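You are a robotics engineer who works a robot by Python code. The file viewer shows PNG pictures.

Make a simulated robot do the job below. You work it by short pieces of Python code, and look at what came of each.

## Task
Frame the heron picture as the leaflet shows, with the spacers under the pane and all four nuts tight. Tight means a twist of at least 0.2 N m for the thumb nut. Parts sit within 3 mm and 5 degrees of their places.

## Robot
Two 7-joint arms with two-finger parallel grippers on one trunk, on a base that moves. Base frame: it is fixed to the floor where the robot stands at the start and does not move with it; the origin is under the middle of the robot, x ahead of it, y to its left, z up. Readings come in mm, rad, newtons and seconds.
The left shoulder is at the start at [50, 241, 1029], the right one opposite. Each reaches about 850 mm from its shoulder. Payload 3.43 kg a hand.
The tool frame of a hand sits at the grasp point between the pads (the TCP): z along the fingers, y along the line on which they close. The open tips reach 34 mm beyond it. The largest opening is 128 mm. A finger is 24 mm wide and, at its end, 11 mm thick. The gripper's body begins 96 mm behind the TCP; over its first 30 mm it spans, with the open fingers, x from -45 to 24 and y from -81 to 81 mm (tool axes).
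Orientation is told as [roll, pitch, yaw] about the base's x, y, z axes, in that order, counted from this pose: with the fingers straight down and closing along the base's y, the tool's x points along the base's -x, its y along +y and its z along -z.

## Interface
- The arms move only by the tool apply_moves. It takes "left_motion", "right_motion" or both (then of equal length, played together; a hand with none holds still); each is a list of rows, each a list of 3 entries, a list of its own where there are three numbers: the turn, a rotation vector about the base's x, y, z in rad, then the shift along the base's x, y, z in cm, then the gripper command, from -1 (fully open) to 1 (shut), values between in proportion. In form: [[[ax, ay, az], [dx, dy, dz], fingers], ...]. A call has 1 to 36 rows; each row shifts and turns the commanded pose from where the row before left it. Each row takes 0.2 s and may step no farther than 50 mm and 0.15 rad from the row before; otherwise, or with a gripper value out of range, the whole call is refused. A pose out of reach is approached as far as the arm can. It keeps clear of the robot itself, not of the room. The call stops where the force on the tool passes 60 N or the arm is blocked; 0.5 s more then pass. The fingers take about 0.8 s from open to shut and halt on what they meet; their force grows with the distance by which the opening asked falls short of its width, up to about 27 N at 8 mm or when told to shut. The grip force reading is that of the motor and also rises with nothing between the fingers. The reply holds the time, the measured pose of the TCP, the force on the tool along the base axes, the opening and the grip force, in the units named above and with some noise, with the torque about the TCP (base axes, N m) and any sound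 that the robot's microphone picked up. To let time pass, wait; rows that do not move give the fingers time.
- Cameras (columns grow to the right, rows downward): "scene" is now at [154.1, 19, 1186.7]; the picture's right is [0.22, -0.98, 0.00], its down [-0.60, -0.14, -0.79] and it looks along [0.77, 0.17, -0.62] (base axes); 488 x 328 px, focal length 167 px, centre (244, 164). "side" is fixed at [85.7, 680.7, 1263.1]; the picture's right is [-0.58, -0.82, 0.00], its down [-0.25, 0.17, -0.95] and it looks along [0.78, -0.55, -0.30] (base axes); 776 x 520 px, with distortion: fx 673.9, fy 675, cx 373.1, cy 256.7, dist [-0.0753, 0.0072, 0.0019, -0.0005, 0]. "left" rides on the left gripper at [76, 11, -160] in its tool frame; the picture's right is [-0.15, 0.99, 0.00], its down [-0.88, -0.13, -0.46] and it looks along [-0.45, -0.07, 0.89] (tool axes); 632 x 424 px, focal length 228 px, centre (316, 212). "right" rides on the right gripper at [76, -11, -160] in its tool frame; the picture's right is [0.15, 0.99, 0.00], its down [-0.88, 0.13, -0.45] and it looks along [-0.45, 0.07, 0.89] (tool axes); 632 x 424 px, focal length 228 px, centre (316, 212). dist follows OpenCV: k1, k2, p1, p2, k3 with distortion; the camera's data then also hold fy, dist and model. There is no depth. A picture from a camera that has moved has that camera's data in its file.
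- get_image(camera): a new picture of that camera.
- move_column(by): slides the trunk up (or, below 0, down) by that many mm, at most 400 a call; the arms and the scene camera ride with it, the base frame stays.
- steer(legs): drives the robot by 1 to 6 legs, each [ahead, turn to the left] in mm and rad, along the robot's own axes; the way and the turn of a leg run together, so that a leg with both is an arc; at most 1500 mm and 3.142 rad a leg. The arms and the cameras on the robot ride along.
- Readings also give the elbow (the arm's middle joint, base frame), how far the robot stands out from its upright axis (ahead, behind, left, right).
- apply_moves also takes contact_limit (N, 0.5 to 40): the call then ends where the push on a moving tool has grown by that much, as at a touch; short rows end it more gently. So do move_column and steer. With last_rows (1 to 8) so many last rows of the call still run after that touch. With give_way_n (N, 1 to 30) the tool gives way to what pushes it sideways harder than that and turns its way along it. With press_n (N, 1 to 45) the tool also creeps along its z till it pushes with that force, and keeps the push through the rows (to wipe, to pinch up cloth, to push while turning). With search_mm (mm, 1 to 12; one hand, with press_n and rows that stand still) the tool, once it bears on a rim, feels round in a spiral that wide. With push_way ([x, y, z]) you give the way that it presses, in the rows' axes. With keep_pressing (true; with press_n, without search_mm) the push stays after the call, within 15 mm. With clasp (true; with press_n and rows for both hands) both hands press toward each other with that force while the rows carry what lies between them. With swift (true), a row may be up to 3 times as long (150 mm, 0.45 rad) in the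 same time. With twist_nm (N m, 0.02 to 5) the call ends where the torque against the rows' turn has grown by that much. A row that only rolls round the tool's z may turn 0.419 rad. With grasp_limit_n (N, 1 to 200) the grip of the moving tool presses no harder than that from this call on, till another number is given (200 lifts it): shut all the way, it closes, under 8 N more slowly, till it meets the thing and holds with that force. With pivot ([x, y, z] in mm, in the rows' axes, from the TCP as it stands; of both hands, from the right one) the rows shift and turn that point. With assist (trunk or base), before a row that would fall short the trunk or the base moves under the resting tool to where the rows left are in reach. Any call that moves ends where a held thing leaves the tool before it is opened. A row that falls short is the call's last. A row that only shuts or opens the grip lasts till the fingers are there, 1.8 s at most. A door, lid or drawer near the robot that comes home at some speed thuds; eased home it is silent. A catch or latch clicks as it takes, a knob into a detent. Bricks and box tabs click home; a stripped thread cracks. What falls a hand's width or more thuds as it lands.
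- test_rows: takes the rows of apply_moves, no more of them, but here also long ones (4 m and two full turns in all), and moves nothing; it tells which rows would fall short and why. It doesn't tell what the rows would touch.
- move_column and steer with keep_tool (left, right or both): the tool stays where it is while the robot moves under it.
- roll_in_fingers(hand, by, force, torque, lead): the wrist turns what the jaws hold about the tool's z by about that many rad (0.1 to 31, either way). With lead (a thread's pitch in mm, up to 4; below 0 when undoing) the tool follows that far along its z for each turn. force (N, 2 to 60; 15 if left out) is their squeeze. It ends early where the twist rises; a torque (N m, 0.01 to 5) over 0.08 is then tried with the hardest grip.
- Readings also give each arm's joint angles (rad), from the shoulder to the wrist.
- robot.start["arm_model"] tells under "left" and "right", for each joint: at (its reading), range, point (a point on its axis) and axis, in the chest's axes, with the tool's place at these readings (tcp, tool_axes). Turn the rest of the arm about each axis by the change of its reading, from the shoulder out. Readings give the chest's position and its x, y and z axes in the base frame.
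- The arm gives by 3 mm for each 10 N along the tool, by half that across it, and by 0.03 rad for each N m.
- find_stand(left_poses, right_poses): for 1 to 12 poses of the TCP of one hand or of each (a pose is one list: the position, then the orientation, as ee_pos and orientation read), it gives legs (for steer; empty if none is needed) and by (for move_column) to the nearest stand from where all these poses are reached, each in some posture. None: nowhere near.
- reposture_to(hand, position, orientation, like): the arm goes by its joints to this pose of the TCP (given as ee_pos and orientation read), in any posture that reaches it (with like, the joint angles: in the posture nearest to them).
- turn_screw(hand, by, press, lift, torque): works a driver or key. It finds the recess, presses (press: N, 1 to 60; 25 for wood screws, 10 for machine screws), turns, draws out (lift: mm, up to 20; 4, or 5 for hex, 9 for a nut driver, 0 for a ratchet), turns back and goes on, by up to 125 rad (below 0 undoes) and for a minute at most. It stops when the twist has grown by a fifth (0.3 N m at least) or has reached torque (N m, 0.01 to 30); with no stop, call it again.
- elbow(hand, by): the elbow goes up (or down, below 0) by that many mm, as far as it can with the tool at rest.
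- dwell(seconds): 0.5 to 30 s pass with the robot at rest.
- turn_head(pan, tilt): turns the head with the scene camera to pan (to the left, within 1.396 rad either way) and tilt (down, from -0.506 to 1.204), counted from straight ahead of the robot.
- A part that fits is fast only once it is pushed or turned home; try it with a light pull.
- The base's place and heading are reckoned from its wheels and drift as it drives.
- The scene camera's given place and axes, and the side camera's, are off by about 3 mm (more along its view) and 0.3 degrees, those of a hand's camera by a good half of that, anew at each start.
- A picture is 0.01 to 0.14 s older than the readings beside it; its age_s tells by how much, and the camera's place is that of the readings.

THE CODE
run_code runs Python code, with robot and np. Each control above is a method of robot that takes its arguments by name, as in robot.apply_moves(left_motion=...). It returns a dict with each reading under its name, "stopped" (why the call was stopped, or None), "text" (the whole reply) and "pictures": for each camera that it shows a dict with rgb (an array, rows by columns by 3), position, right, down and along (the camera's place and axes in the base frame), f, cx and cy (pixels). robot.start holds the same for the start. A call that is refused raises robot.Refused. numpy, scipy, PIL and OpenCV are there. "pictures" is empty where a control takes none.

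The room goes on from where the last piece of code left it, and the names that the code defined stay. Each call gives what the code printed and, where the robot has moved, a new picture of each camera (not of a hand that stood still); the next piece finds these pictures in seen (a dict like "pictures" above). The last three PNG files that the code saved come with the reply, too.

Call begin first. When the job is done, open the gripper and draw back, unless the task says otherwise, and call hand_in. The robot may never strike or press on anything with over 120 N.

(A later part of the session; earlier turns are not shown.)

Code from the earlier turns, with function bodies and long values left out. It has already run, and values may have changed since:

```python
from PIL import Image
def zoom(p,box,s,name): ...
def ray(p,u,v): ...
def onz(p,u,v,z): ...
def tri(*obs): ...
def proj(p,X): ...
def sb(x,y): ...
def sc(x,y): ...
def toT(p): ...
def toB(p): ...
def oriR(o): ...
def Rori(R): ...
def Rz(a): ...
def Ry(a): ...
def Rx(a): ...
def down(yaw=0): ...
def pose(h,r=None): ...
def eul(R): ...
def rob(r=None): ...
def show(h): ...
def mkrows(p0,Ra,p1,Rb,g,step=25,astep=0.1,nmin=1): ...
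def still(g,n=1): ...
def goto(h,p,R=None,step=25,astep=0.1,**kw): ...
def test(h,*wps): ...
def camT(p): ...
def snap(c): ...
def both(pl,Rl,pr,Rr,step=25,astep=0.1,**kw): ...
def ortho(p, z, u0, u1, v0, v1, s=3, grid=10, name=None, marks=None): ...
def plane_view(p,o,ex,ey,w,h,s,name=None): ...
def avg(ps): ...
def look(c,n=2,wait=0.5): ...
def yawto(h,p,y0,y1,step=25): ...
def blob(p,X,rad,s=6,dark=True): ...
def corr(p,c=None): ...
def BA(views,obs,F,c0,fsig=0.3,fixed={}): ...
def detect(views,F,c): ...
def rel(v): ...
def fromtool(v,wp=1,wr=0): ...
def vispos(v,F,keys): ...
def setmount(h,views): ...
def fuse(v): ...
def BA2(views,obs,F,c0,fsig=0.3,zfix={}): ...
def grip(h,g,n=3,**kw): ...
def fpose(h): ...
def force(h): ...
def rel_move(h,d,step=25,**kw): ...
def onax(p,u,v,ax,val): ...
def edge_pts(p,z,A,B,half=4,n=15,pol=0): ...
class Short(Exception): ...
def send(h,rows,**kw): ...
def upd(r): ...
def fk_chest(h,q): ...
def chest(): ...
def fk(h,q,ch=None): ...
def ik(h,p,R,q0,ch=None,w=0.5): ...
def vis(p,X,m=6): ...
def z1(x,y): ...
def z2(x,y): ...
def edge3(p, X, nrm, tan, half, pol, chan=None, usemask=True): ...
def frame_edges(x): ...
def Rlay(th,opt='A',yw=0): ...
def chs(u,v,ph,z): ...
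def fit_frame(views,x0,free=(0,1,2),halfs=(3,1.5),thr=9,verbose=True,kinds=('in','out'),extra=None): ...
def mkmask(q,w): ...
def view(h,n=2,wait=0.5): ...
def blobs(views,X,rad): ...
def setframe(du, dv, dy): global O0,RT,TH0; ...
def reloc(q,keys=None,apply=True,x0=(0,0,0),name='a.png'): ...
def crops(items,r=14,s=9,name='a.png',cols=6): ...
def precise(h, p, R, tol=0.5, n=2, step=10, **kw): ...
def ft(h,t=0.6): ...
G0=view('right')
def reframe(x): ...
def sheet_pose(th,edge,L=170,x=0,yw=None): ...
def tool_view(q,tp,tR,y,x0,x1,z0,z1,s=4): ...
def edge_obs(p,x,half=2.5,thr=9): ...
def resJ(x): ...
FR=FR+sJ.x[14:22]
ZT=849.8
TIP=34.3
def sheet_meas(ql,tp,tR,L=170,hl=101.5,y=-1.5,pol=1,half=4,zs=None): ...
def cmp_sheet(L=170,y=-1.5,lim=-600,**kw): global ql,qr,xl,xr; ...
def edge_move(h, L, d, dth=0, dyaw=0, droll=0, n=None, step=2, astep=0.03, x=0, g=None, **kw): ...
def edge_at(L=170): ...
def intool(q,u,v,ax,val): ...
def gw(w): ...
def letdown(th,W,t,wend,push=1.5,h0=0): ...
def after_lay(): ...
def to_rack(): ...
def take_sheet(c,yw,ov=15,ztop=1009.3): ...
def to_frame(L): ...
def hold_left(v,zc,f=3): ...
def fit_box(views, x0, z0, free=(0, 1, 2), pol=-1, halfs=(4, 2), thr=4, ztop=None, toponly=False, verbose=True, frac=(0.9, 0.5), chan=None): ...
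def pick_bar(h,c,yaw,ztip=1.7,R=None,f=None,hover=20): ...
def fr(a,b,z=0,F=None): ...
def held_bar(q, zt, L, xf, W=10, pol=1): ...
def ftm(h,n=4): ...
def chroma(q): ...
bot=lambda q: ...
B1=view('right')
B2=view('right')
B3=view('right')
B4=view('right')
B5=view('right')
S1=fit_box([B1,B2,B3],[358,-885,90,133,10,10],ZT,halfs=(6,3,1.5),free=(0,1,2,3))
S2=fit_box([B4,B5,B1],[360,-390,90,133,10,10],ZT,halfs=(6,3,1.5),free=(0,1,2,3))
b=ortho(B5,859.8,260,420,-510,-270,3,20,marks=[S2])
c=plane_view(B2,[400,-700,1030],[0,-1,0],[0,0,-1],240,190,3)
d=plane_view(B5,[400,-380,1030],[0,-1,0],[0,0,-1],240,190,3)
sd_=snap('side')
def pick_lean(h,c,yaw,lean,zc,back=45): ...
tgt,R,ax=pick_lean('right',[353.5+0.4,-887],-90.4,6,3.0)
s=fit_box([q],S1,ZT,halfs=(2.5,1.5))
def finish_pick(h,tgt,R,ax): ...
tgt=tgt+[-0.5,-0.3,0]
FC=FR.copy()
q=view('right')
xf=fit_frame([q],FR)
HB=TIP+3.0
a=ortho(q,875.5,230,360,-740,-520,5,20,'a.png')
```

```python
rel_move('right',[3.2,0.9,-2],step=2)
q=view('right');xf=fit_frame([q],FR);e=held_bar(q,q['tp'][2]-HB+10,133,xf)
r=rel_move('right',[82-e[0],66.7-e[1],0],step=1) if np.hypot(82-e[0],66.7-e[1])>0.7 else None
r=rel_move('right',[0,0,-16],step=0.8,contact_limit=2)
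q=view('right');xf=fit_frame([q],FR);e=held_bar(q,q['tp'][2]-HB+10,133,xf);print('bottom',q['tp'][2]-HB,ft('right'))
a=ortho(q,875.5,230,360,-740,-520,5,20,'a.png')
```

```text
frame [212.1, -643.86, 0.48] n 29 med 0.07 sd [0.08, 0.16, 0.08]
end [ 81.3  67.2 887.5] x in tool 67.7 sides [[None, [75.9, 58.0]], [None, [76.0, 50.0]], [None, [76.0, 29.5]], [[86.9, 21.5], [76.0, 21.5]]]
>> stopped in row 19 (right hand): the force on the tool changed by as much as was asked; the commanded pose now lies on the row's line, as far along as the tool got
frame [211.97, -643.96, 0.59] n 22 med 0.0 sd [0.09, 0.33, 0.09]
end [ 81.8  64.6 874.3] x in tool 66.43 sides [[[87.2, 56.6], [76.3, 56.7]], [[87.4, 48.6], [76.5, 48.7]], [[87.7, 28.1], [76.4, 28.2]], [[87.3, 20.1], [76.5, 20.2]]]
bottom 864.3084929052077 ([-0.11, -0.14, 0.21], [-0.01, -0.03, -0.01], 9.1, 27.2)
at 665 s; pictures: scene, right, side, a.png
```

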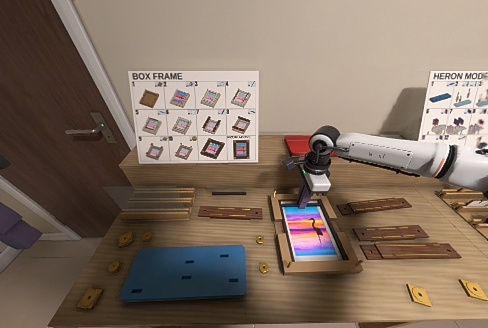

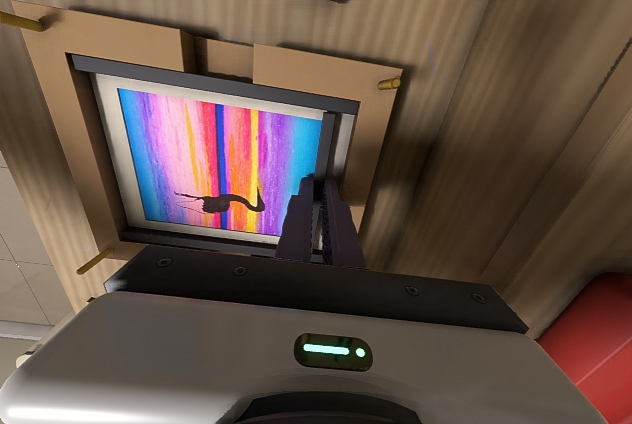

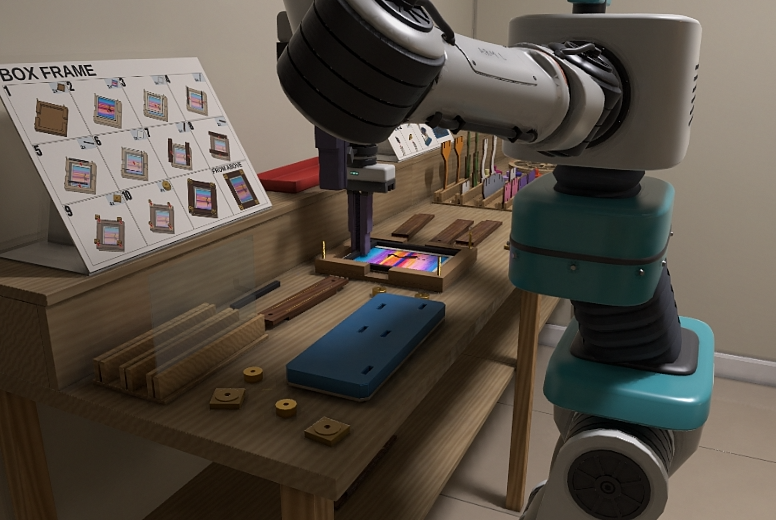

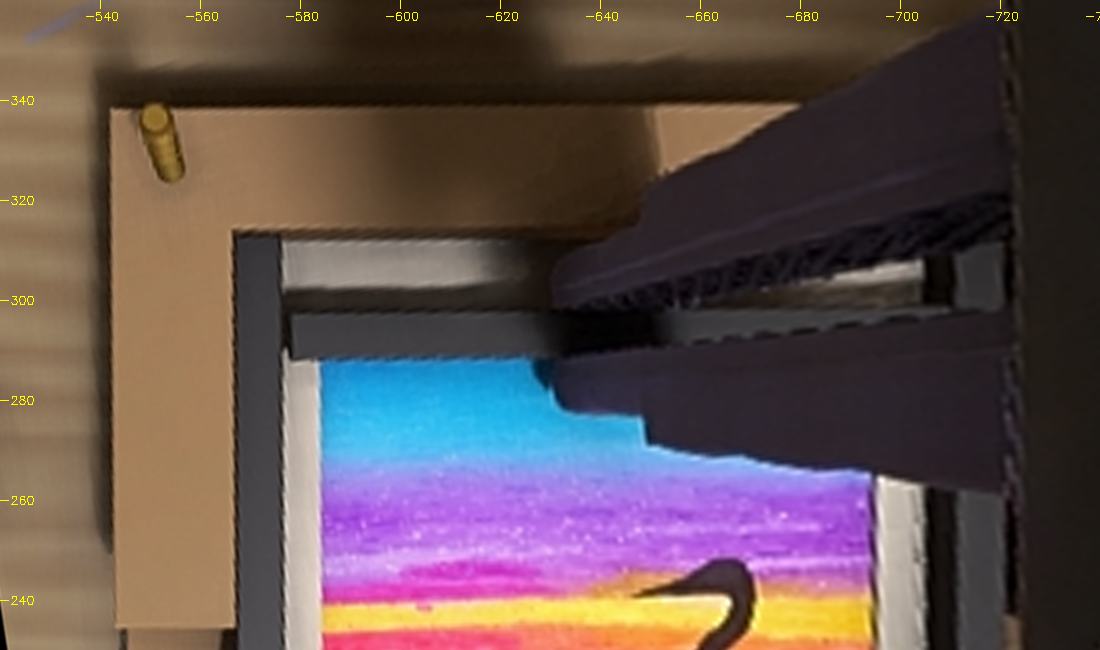

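```python
def push_short(sgn,xf,yaw):
    grip('right',gw(15),3)
    rel_move('right',[0,0,20],step=4)
    goto('right',fr(sgn*58,0,925,xf),down(yaw),step=10)
    grip('right',1,1)
    p,_=precise('right',fr(sgn*60,0,903,xf),down(yaw),step=5)
    t=fr(sgn*78,0,903,xf);rel_move('right',t-p,step=1.5,contact_limit=2.5)
    p=fpose('right')[0];t=fr(sgn*83.5,0,903,xf);r=rel_move('right',t-p,step=0.4,contact_limit=1.5)
    p=fpose('right')[0];print('pushed to a',(Rz(-xf[2])@(p-[xf[0],xf[1],0])),ft('right'))
    rel_move('right',[-sgn*4,0,0],step=2);rel_move('right',[0,0,30],step=6)
push_short(1,FC,-90+FC[2])
grip('right',gw(20),1)
goto('right',[250,-660,985],down(-90),step=15)
q=view('right');xf=fit_frame([q],FR)
ortho(q,875.5,70,360,-770,-520,3,20,'a.png');
```

```text
>> stopped in row 16 (right hand): the force on the tool changed by as much as was asked; the commanded pose now lies on the row's line, as far along as the tool got
pushed to a [ 82.3  -0.4 902.3] ([-0.26, 0.37, 0.16], [0.03, 0.01, 0.0], 0.0, 21.3)
frame [211.58, -644.64, 0.55] n 37 med 0.09 sd [0.07, 0.13, 0.07]
at 685 s; pictures: scene, right, side, a.png
```

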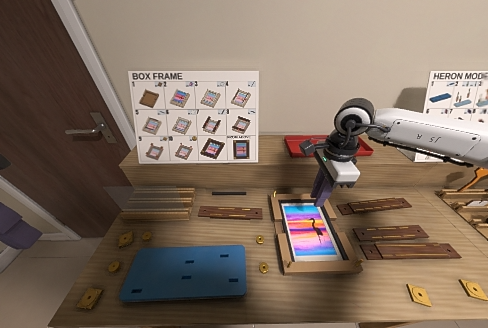

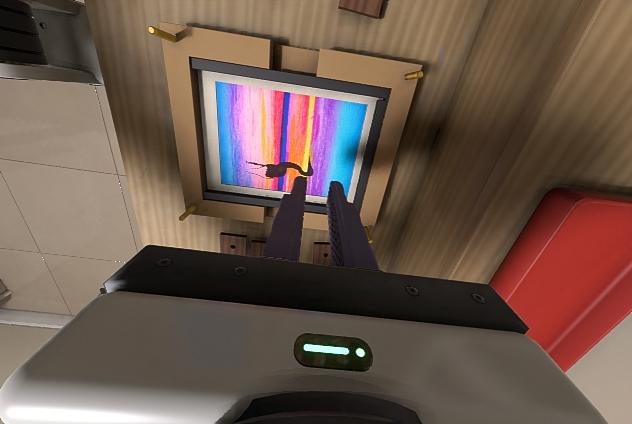

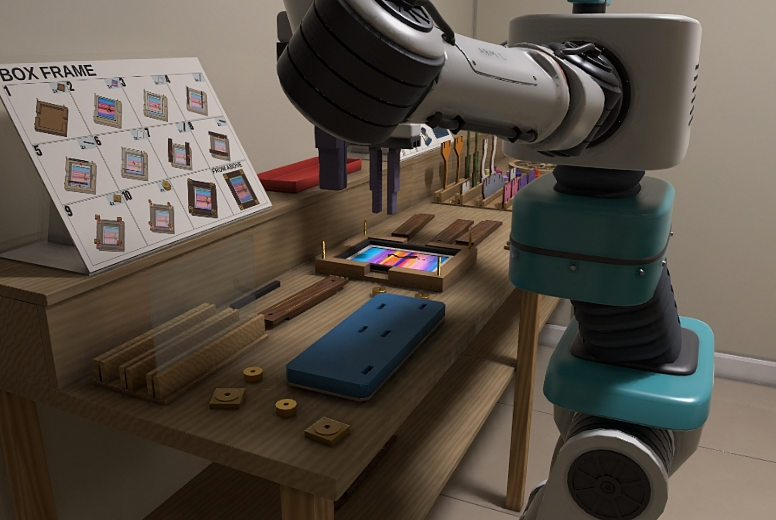

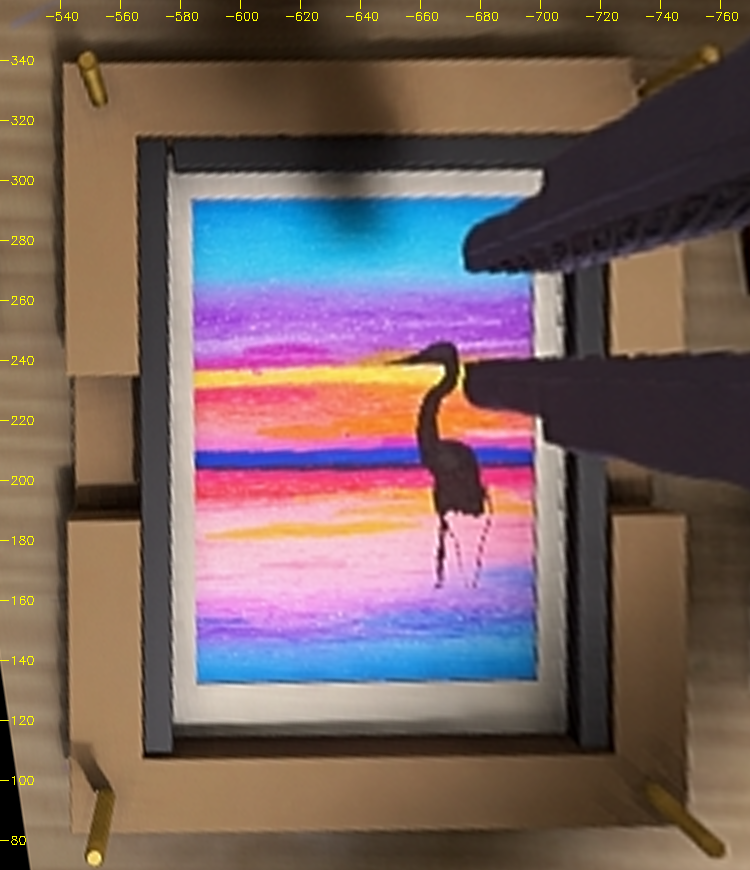

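```python
goto('left',[20,-100,1150],down(0))
goto('right',[270,-470,1020],down(-90),step=18)
tgt,R,ax=pick_lean('right',[362.8+0.5,-387.7],-90.15,14,5.6,back=35)
q=view('right');s=fit_box([q],S2,ZT,halfs=(2.5,1.5));print(q['tp']-(tgt-35*ax));show('right')
def leafclear(tp,tR,hw=66):
    n=np.array([-0.863,0,0.505]);return min((tp+tR@np.array([x,y,z])-np.array([401,0,982]))@n for x in(-45,24) for y in(-hw,hw) for z in(-96,-150))
print('clear now',leafclear(q['tp'],q['tR']),'at grip',leafclear(tgt,R))
ortho(q,859.8,300,400,-500,-280,5,20,'a.png',marks=[s]);
sd_=snap('side');zoom(sd_,(170,100,370,330),4,'b.png');
```

```text
>> left hand out of reach, approached as far as the arm can: row 2 (row 2: joint 6 at its end (1 is at the shoulder); short by 6.0 mm and 0.0 rad)
left p [  25.  -103.9 1149.4] e [0.  0.2 0.2] F [ 0.9 -0.3 -0.7] T [0.01, 0.03, 0.02] open 0.0 gf 21.2 q [2.922, 1.487, -2.164, 2.353, -0.93, 2.012, -2.143] elb [-135.5  110.3 1247. ]
Traceback (most recent call last):
  File "code80", line 2, in <module>
    goto('left',[20,-100,1150],down(0))
    ~~~~^^^^^^^^^^^^^^^^^^^^^^^^^^^^^^^
  File "code5", line 42, in goto
    return send(h,mkrows(p0,Ra,p,Ra if R is None else R,GR[h],step,astep),**kw)
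  File "code25", line 6, in send
    if 'out of reach' in r['text']: show(h);raise Short()
                                            ^^^^^^^^^^^^^
Short
at 686 s; pictures: scene, left, side
```

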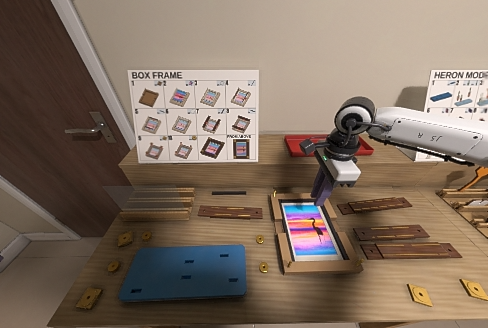

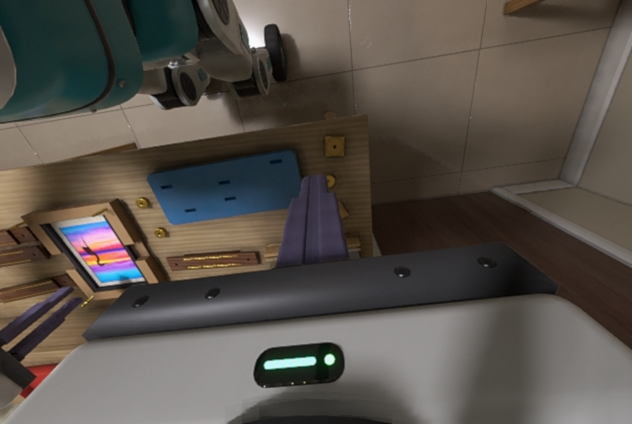

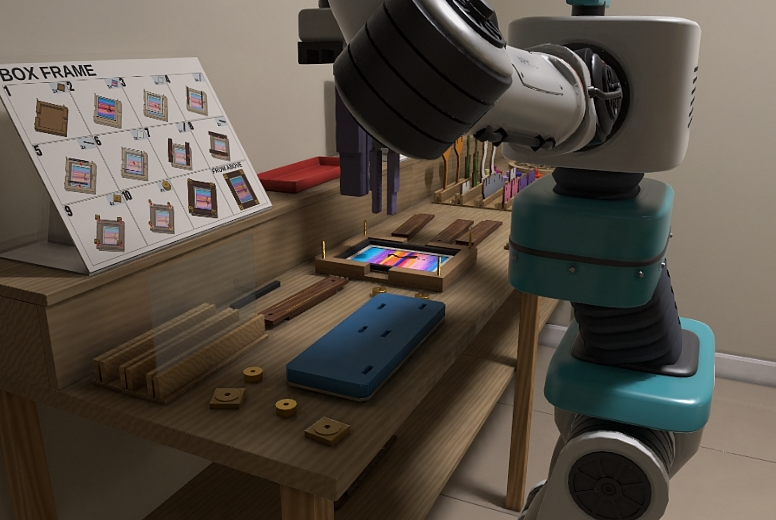

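```python
goto('right',[270,-470,1020],down(-90),step=18)
tgt,R,ax=pick_lean('right',[362.8+0.5,-387.7],-90.15,14,5.6,back=35)
q=view('right');s=fit_box([q],S2,ZT,halfs=(2.5,1.5));print(q['tp']-(tgt-35*ax));show('right')
def leafclear(tp,tR,hw=66):
    n=np.array([-0.863,0,0.505]);return min((tp+tR@np.array([x,y,z])-np.array([401,0,982]))@n for x in(-45,24) for y in(-hw,hw) for z in(-96,-150))
print('clear now',leafclear(q['tp'],q['tR']),'at grip',leafclear(tgt,R))
ortho(q,859.8,300,400,-500,-280,5,20,'a.png',marks=[s]);
sd_=snap('side');zoom(sd_,(170,100,370,330),4,'b.png');
```

```text
box [363.32, -386.05, 90.54, 132.81, 10.0, 10.0] n 21 med 0.11 sd [0.15, 0.11, 0.23]
[-1.4  1.3  0.5]
right p [ 344.7 -386.7  922.7] e [ 14.3   0.1 -90. ] F [-0.5  0.4 -0.6] T [0.01, 0.0, 0.04] open 19.7 gf 0.1 q [1.539, -0.045, -1.724, 1.103, -1.763, 1.319, -0.389] elb [ 143.  -649.3 1196.1]
clear now 38.790839662656154 at grip 12.405242889153948
at 695 s; pictures: scene, right, side, a.png, b.png
```

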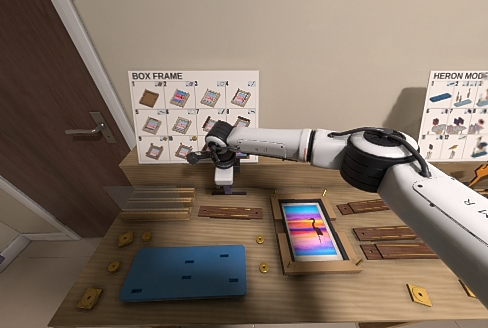

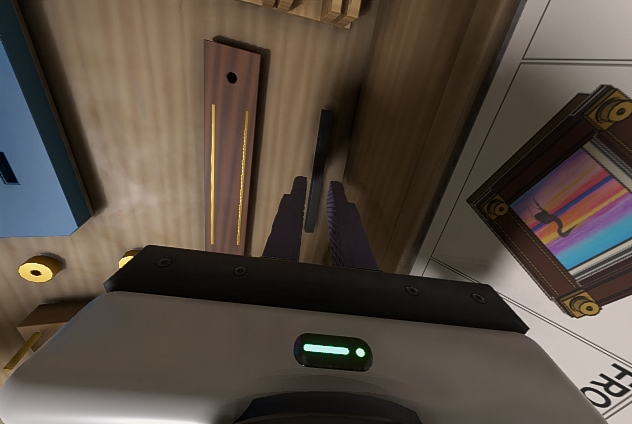

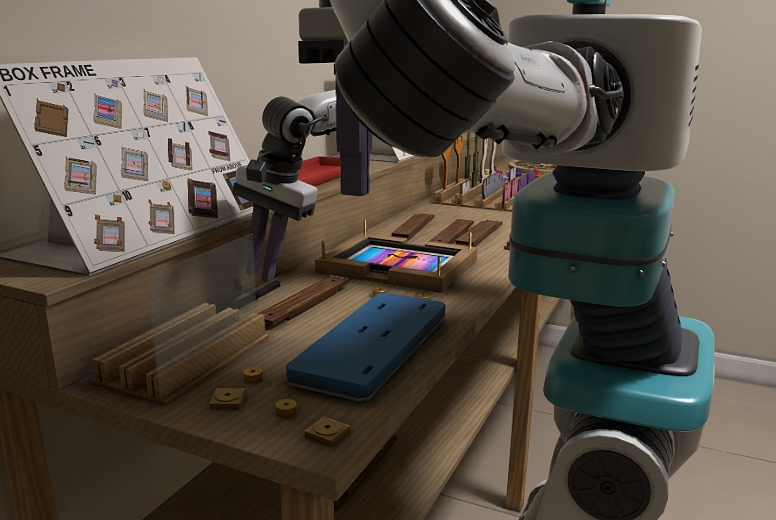

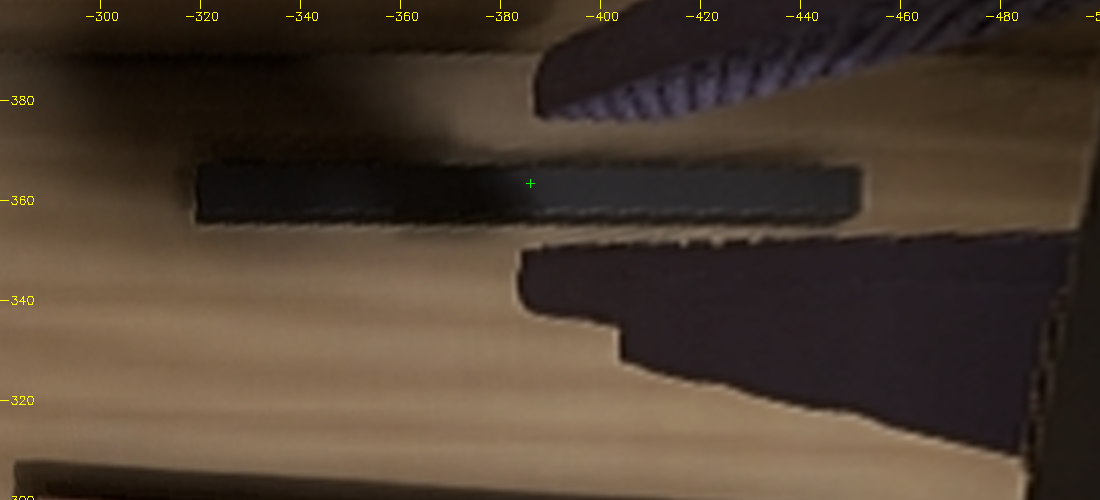

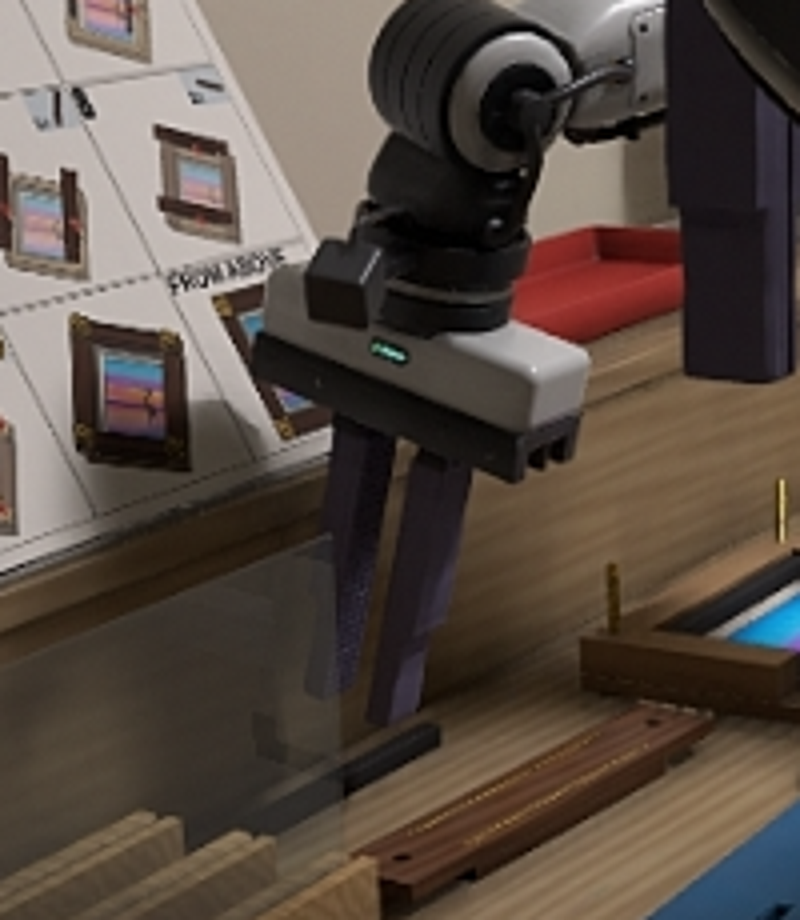

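```python
tgt=np.array([362.9,-386.8,ZT+5.6])-TIP*ax
g=finish_pick('right',tgt,R,ax)
rel_move('right',-ax*12,step=3)
q=view('right');print(ft('right'))
zoom(q,(250,80,390,260),5,'a.png')
sd_=snap('side');zoom(sd_,(170,100,370,330),4,'b.png');
```

```text
at [ 1.7 -1.1 -0.6] ([0.33, 0.04, -0.31], [0.0, -0.01, 0.02], 19.7, 0.0)
gripped [ 1.9 -0.8  0.3] ([0.01, -0.0, 0.82], [-0.04, -0.03, -0.02], 9.6, 27.2)
([-0.03, -0.08, 0.1], [0.01, 0.05, -0.03], 9.0, 27.1)
at 706 s; pictures: scene, right, side, a.png, b.png
```

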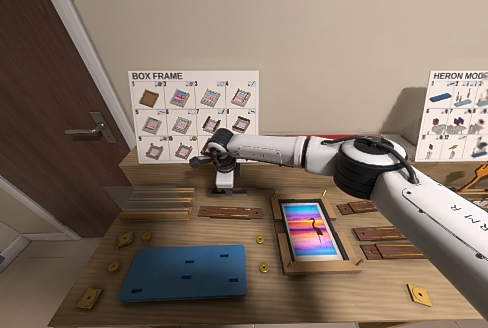

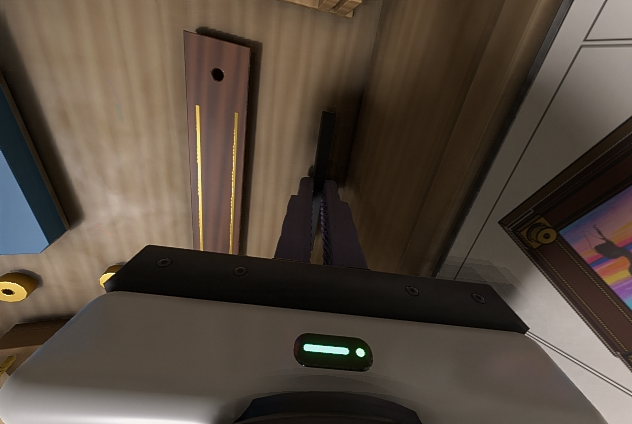

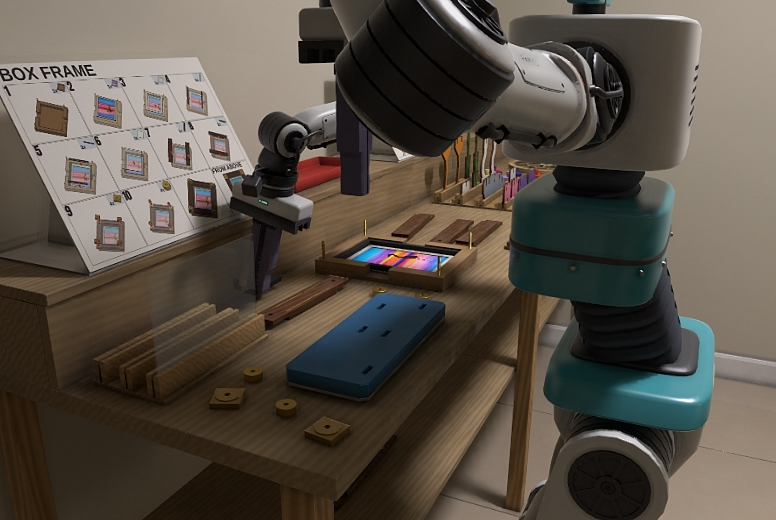

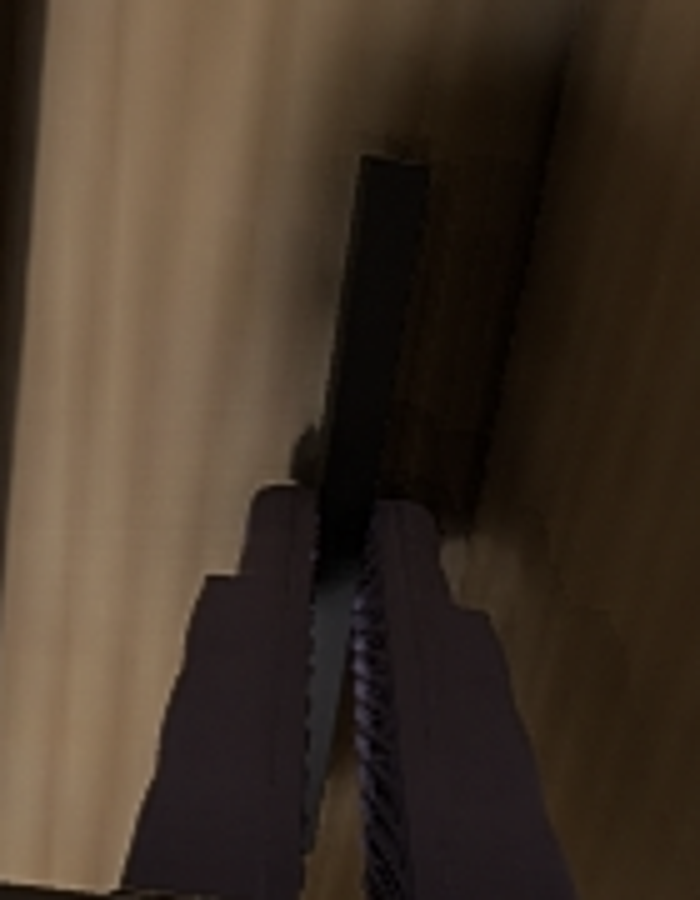

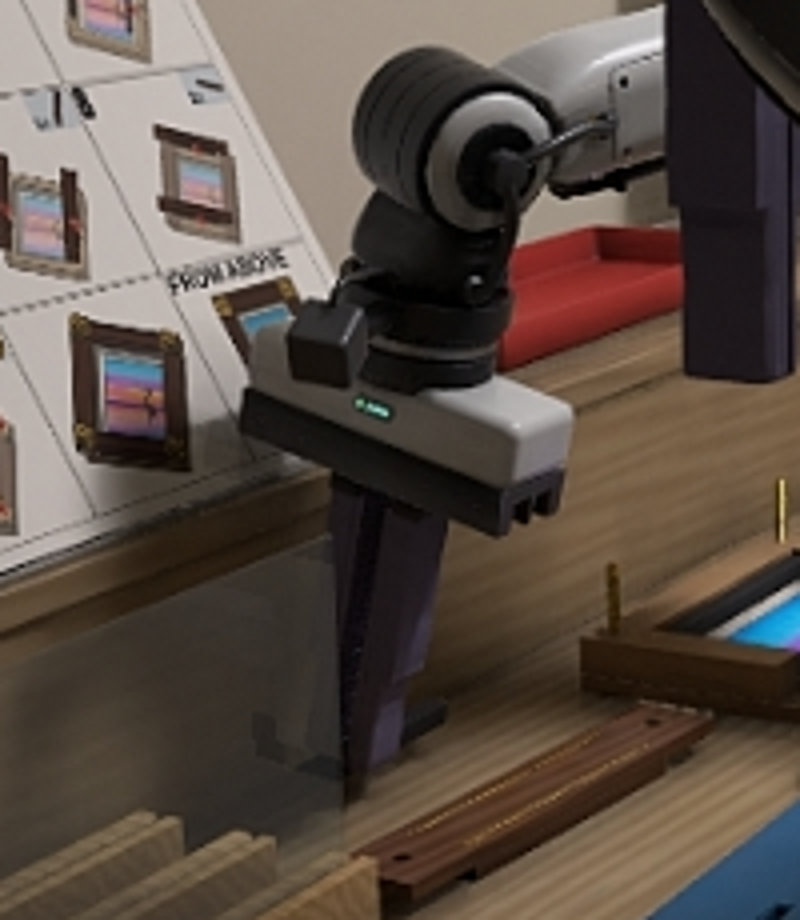

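```python
rel_move('right',-ax*30,step=6)
rel_move('right',[-60,-20,45],step=12)
goto('right',[230,-470,975],down(-90),step=15,astep=0.06)
goto('right',fr(-75,0,975,FC),down(-90+FC[2]),step=18,astep=0.08)
HB=TIP+4.8
precise('right',fr(-80,0,919,FC),down(-90+FC[2]))
q=view('right');xf=fit_frame([q],FR);print(q['tp'],eul(q['tR']),ft('right'))
e=held_bar(q,q['tp'][2]-HB+10,133,xf)
a=ortho(q,875.5,70,200,-740,-520,5,20,'a.png')
```

```text
frame [212.69, -645.48, 0.63] n 16 med 0.06 sd [0.15, 10.0, 0.14]
[ 132.1 -646.4  920. ] [ -0.2  -0.1 -89.6] ([0.18, 0.04, 0.0], [0.0, -0.01, 0.0], 9.0, 26.8)
end [-80.2  67.5 890.9] x in tool 67.53 sides [[[-74.6, 58.4], [-86.6, 58.5]], [[-73.1, 50.4], [-86.6, 50.5]], [[-73.2, 29.9], [-86.7, 30.0]], [[-75.2, 21.9], [-86.8, 22.0]]]
at 718 s; pictures: scene, right, side, a.png
```

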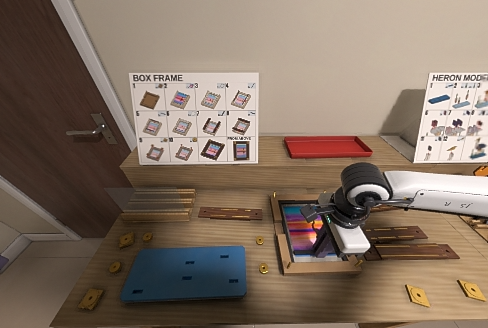

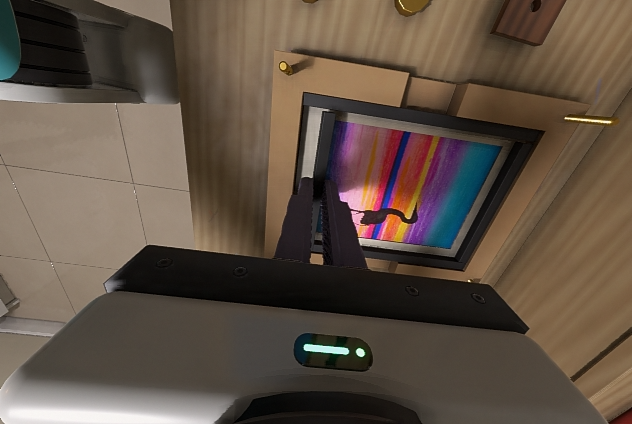

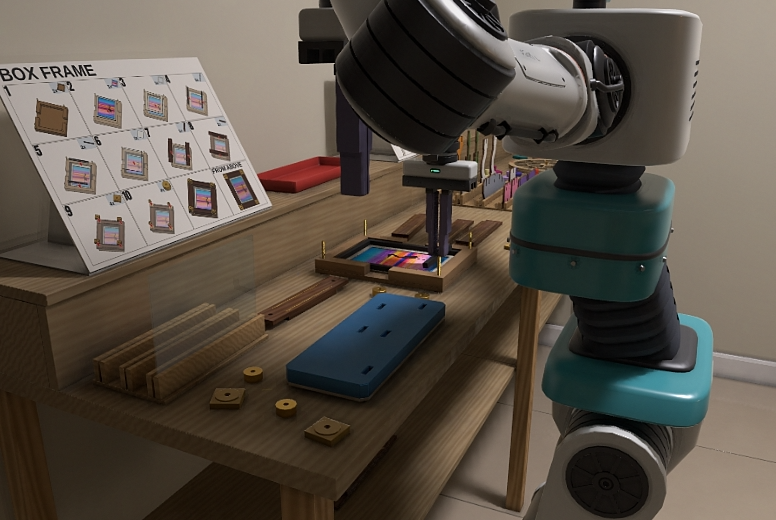

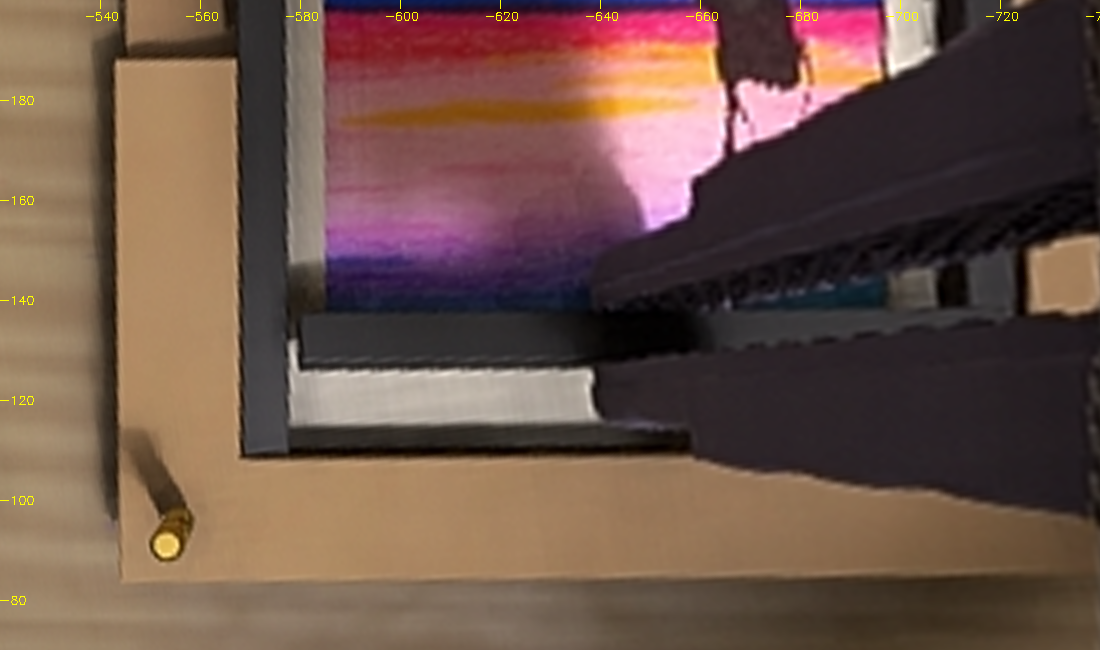

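```python
rel_move('right',[-1.8,0.7,-2],step=2)
r=rel_move('right',[0,0,-17],step=0.8,contact_limit=2)
q=view('right');print('bottom',q['tp'][2]-HB,q['tp'],ft('right'))
a=ortho(q,875.5,70,200,-740,-520,5,20,'b.png')
assert q['tp'][2]-HB<867.5
push_short(-1,FC,-90+FC[2])
grip('right',-1,1)
goto('right',[235,-645,990],down(0),step=15)
q=view('right');xf=fit_frame([q],FR)
ortho(q,875.5,70,360,-770,-520,3,20,'a.png');
```

```text
>> stopped in row 16 (right hand): the force on the tool changed by as much as was asked; the commanded pose now lies on the row's line, as far along as the tool got
bottom 867.1762257294826 [ 129.8 -646.4  906.3] ([-0.1, -0.38, 0.49], [0.03, 0.01, -0.02], 8.9, 27.0)
>> stopped in row 16 (right hand): the force on the tool changed by as much as was asked; the commanded pose now lies on the row's line, as far along as the tool got
pushed to a [-82.4   0.7 904.3] ([0.51, -0.09, 0.24], [-0.01, -0.0, 0.0], 0.2, 20.2)
frame [211.8, -644.88, 0.54] n 56 med 0.19 sd [0.11, 0.09, 0.06]
at 748 s; pictures: scene, right, side, b.png, a.png
```

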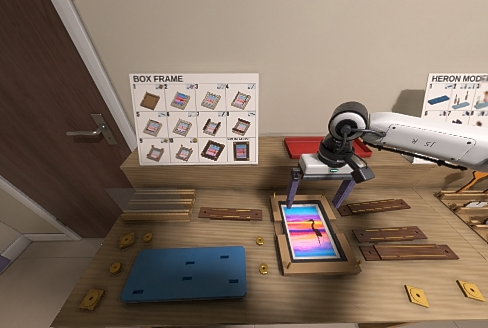

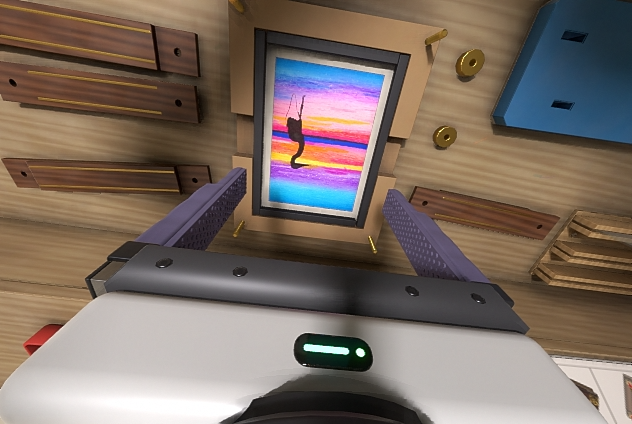

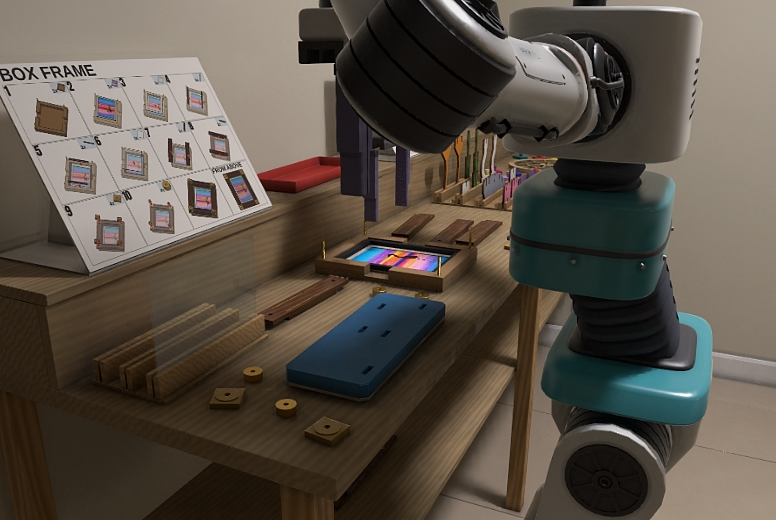

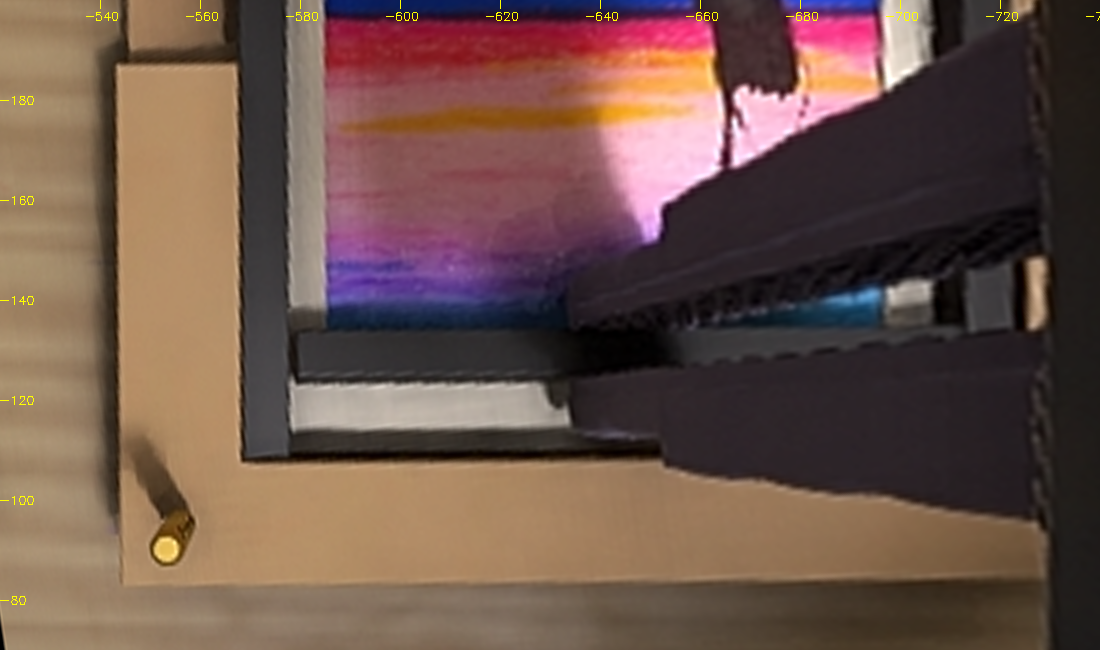

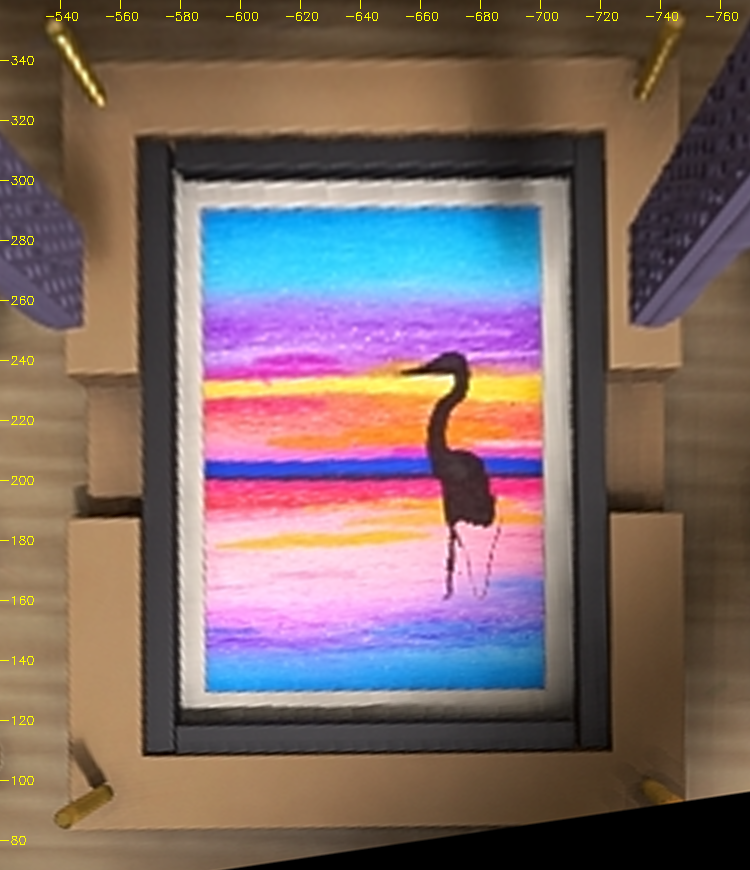

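```python
FC=xf.copy();grip('right',1,1)
def touch(h,p,R,z0,dz=9,lim=2):
    goto(h,[p[0],p[1],z0+TIP+22],R,step=15)
    precise(h,np.array([p[0],p[1],z0+TIP+4]),R,step=6,n=1)
    r=rel_move(h,[0,0,-dz],step=0.5,contact_limit=lim)
    zs=[fpose(h)[0]];rel_move(h,[0,0,20],step=8)
    return zs[0]-[0,0,TIP],bool(r['stopped'])
for nm,a,b in[('wall',-60,-90),('RL near',-75,-62),('RL far',75,-62),('far S',87,0),('LL far',75,62),('LL near',-75,62),('near S',-87,0),('wall',-60,90)]:
    print(nm,touch('right',fr(a,b,0,FC),down(-90+FC[2]),878))
```

```text
>> stopped in row 10 (right hand): the force on the tool changed by as much as was asked; the commanded pose now lies on the row's line, as far along as the tool got
wall (array([ 153.5, -734.8,  879.1]), True)
>> stopped in row 15 (right hand): the force on the tool changed by as much as was asked; the commanded pose now lies on the row's line, as far along as the tool got
RL near (array([ 138. , -706.9,  875.1]), True)
>> stopped in row 17 (right hand): the force on the tool changed by as much as was asked; the commanded pose now lies on the row's line, as far along as the tool got
RL far (array([ 288.4, -705.2,  875.2]), True)
>> stopped in row 16 (right hand): the force on the tool changed by as much as was asked; the commanded pose now lies on the row's line, as far along as the tool got
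far S (array([ 299.7, -645.6,  875.5]), True)
>> stopped in row 15 (right hand): the force on the tool changed by as much as was asked; the commanded pose now lies on the row's line, as far along as the tool got
LL far (array([ 286.9, -582.4,  875.7]), True)
>> stopped in row 17 (right hand): the force on the tool changed by as much as was asked; the commanded pose now lies on the row's line, as far along as the tool got
LL near (array([ 136.8, -583.1,  875.3]), True)
>> stopped in row 18 (right hand): the force on the tool changed by as much as was asked; the commanded pose now lies on the row's line, as far along as the tool got
near S (array([ 125. , -645.6,  876.1]), True)
>> stopped in row 8 (right hand): the force on the tool changed by as much as was asked; the commanded pose now lies on the row's line, as far along as the tool got
wall (array([ 150.4, -554.1,  879.1]), True)
at 821 s; pictures: scene, right, side
```

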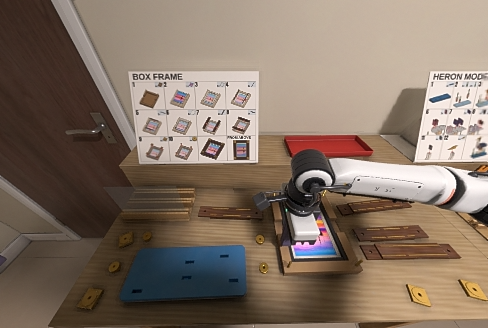

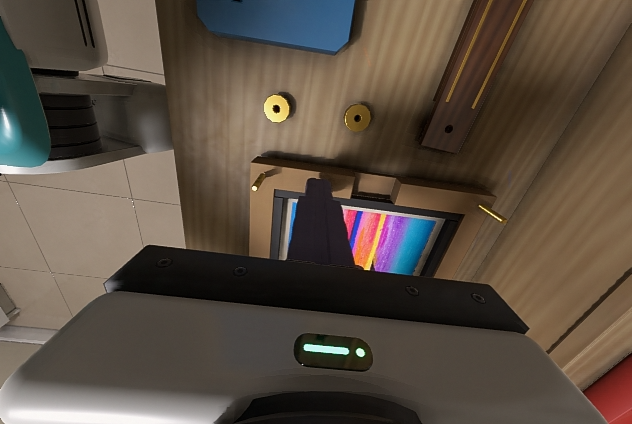

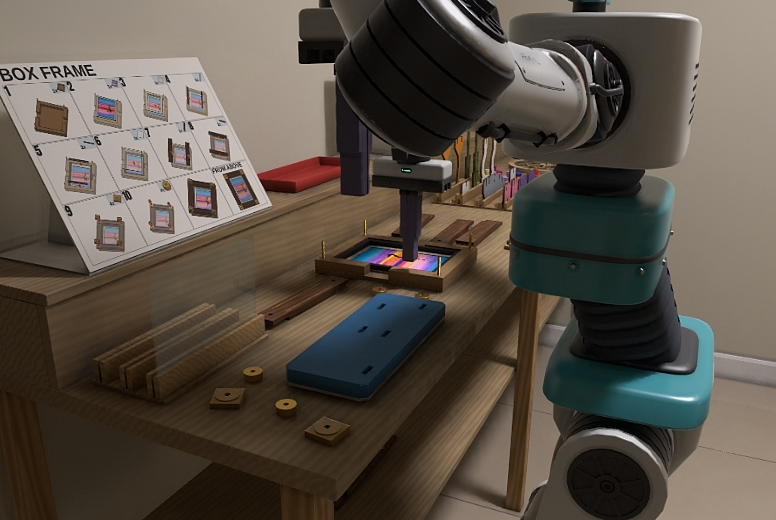

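```python
rel_move('right',[20,-40,80],step=15)
reframe(FC)
to_rack()
goto('right',[200,-400,1110],down(-30))
goto('right',[285,-150,1090],down(0));SV=[view('right',4)]
goto('right',[259.5,-148,1075],down(-90));SV.append(view('right',4));show('right')
crops([(v,X,n) for X,n in(([260,-249.5,1010],'r'),([260,-45.7,1010],'l')) for v in SV],r=18,s=9,cols=4)
```

```text
[-211.  -438.    47.4]
reloc shift [1.23, 2.94, 0.55] {'N1': 0.3, 'N2': 0.3, 'B1': 0.4, 'B2': 0.3, 'B3': 0.5, 'B4': 0.8}
frame [216.57, -641.96, 1.13] n 29 med 0.1 sd [0.13, 0.09, 0.07]
from blobs [ 216.2 -641.6    1. ]
right p [ 260.3 -147.5 1076.4] e [  0.    0.  -90.3] F [ 0.1 -0.2 -1.2] T [-0.0, -0.02, 0.01] open 22.3 gf 0.1 q [1.745, 0.466, -1.513, 1.337, -1.45, 1.738, 0.136] elb [ 280.  -441.4 1260.1]
at 844 s; pictures: scene, right, left, side, a.png
```

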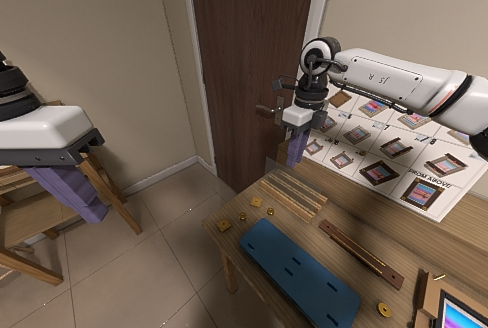

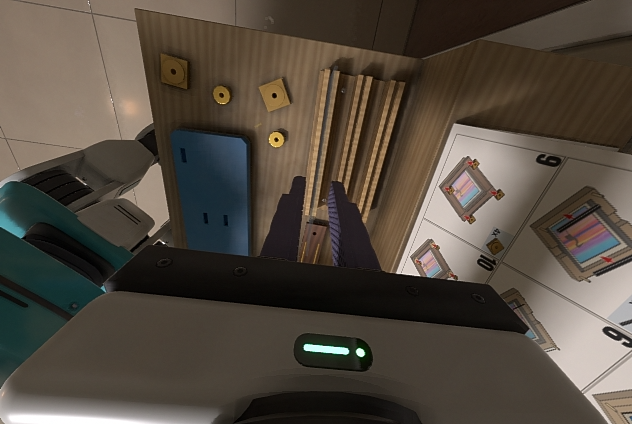

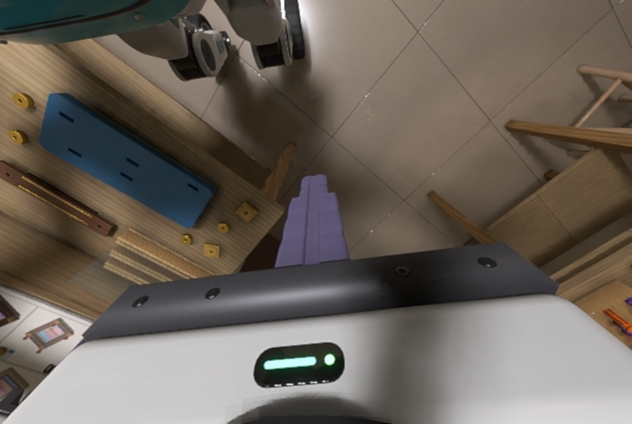

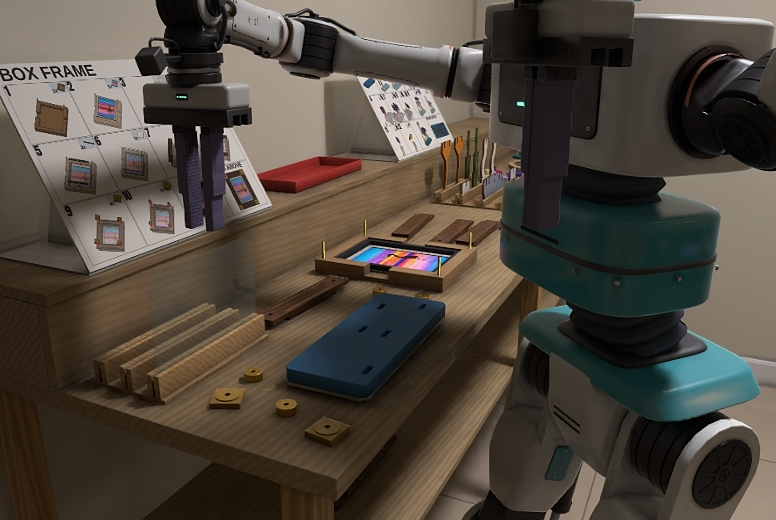

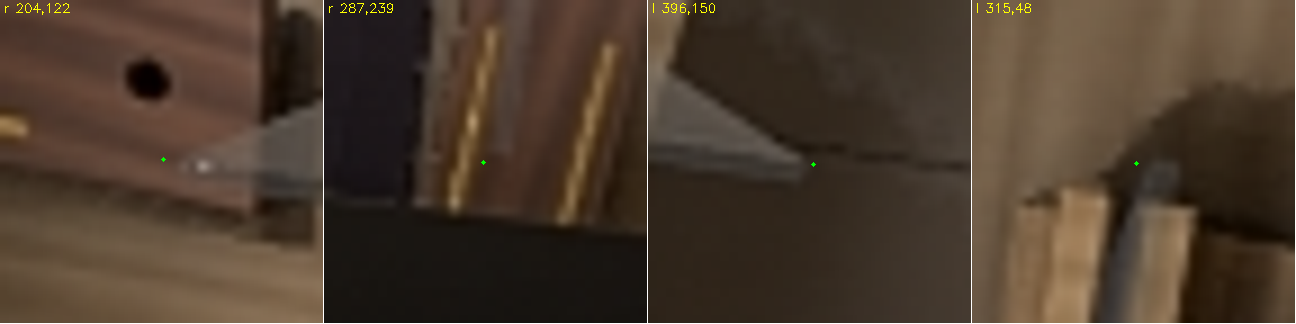

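```python
a,e1=tri((SV[0],224,140.7),(SV[1],306.3,256.2));b,e2=tri((SV[0],413.6,168.9),(SV[1],336.1,65.8))
print(a,b,e1,e2);c=(a+b)/2;yw=np.degrees(np.arctan2(-(b[0]-a[0]),b[1]-a[1]));print(c,yw,np.linalg.norm(a-b))
assert abs(c[0]-261)<2.5 and abs(c[1]+147.7)<2
take_sheet(c,0,ov=18,ztop=1009.6)
q=view('right',4);crops([(q,q['tp']+q['tR']@np.array([102,0,16.3]),'pane'),(G0,G0['tp']+G0['tR']@np.array([102,0,16.7]),'pic')],r=18,s=9,cols=2)
```

```text
[ 261.4 -248.1 1009.3] [ 262.1  -44.5 1005.8] [0.52, 0.52] [0.46, 0.46]
[ 261.8 -146.3 1007.5] -0.2048833139188501 203.70765891247527
[ 262.3 -146.5 1052.3]
[ 260.  -145.7 1026.8] ([0.1, 0.57, -0.15], [0.02, 0.01, -0.01], 22.3, 0.1)
[ 261.1 -145.6 1027.3] ([1.65, -0.45, 0.05], [-0.0, -0.27, 0.06], 1.7, 26.4)
at 852 s; pictures: scene, right, side, a.png
```

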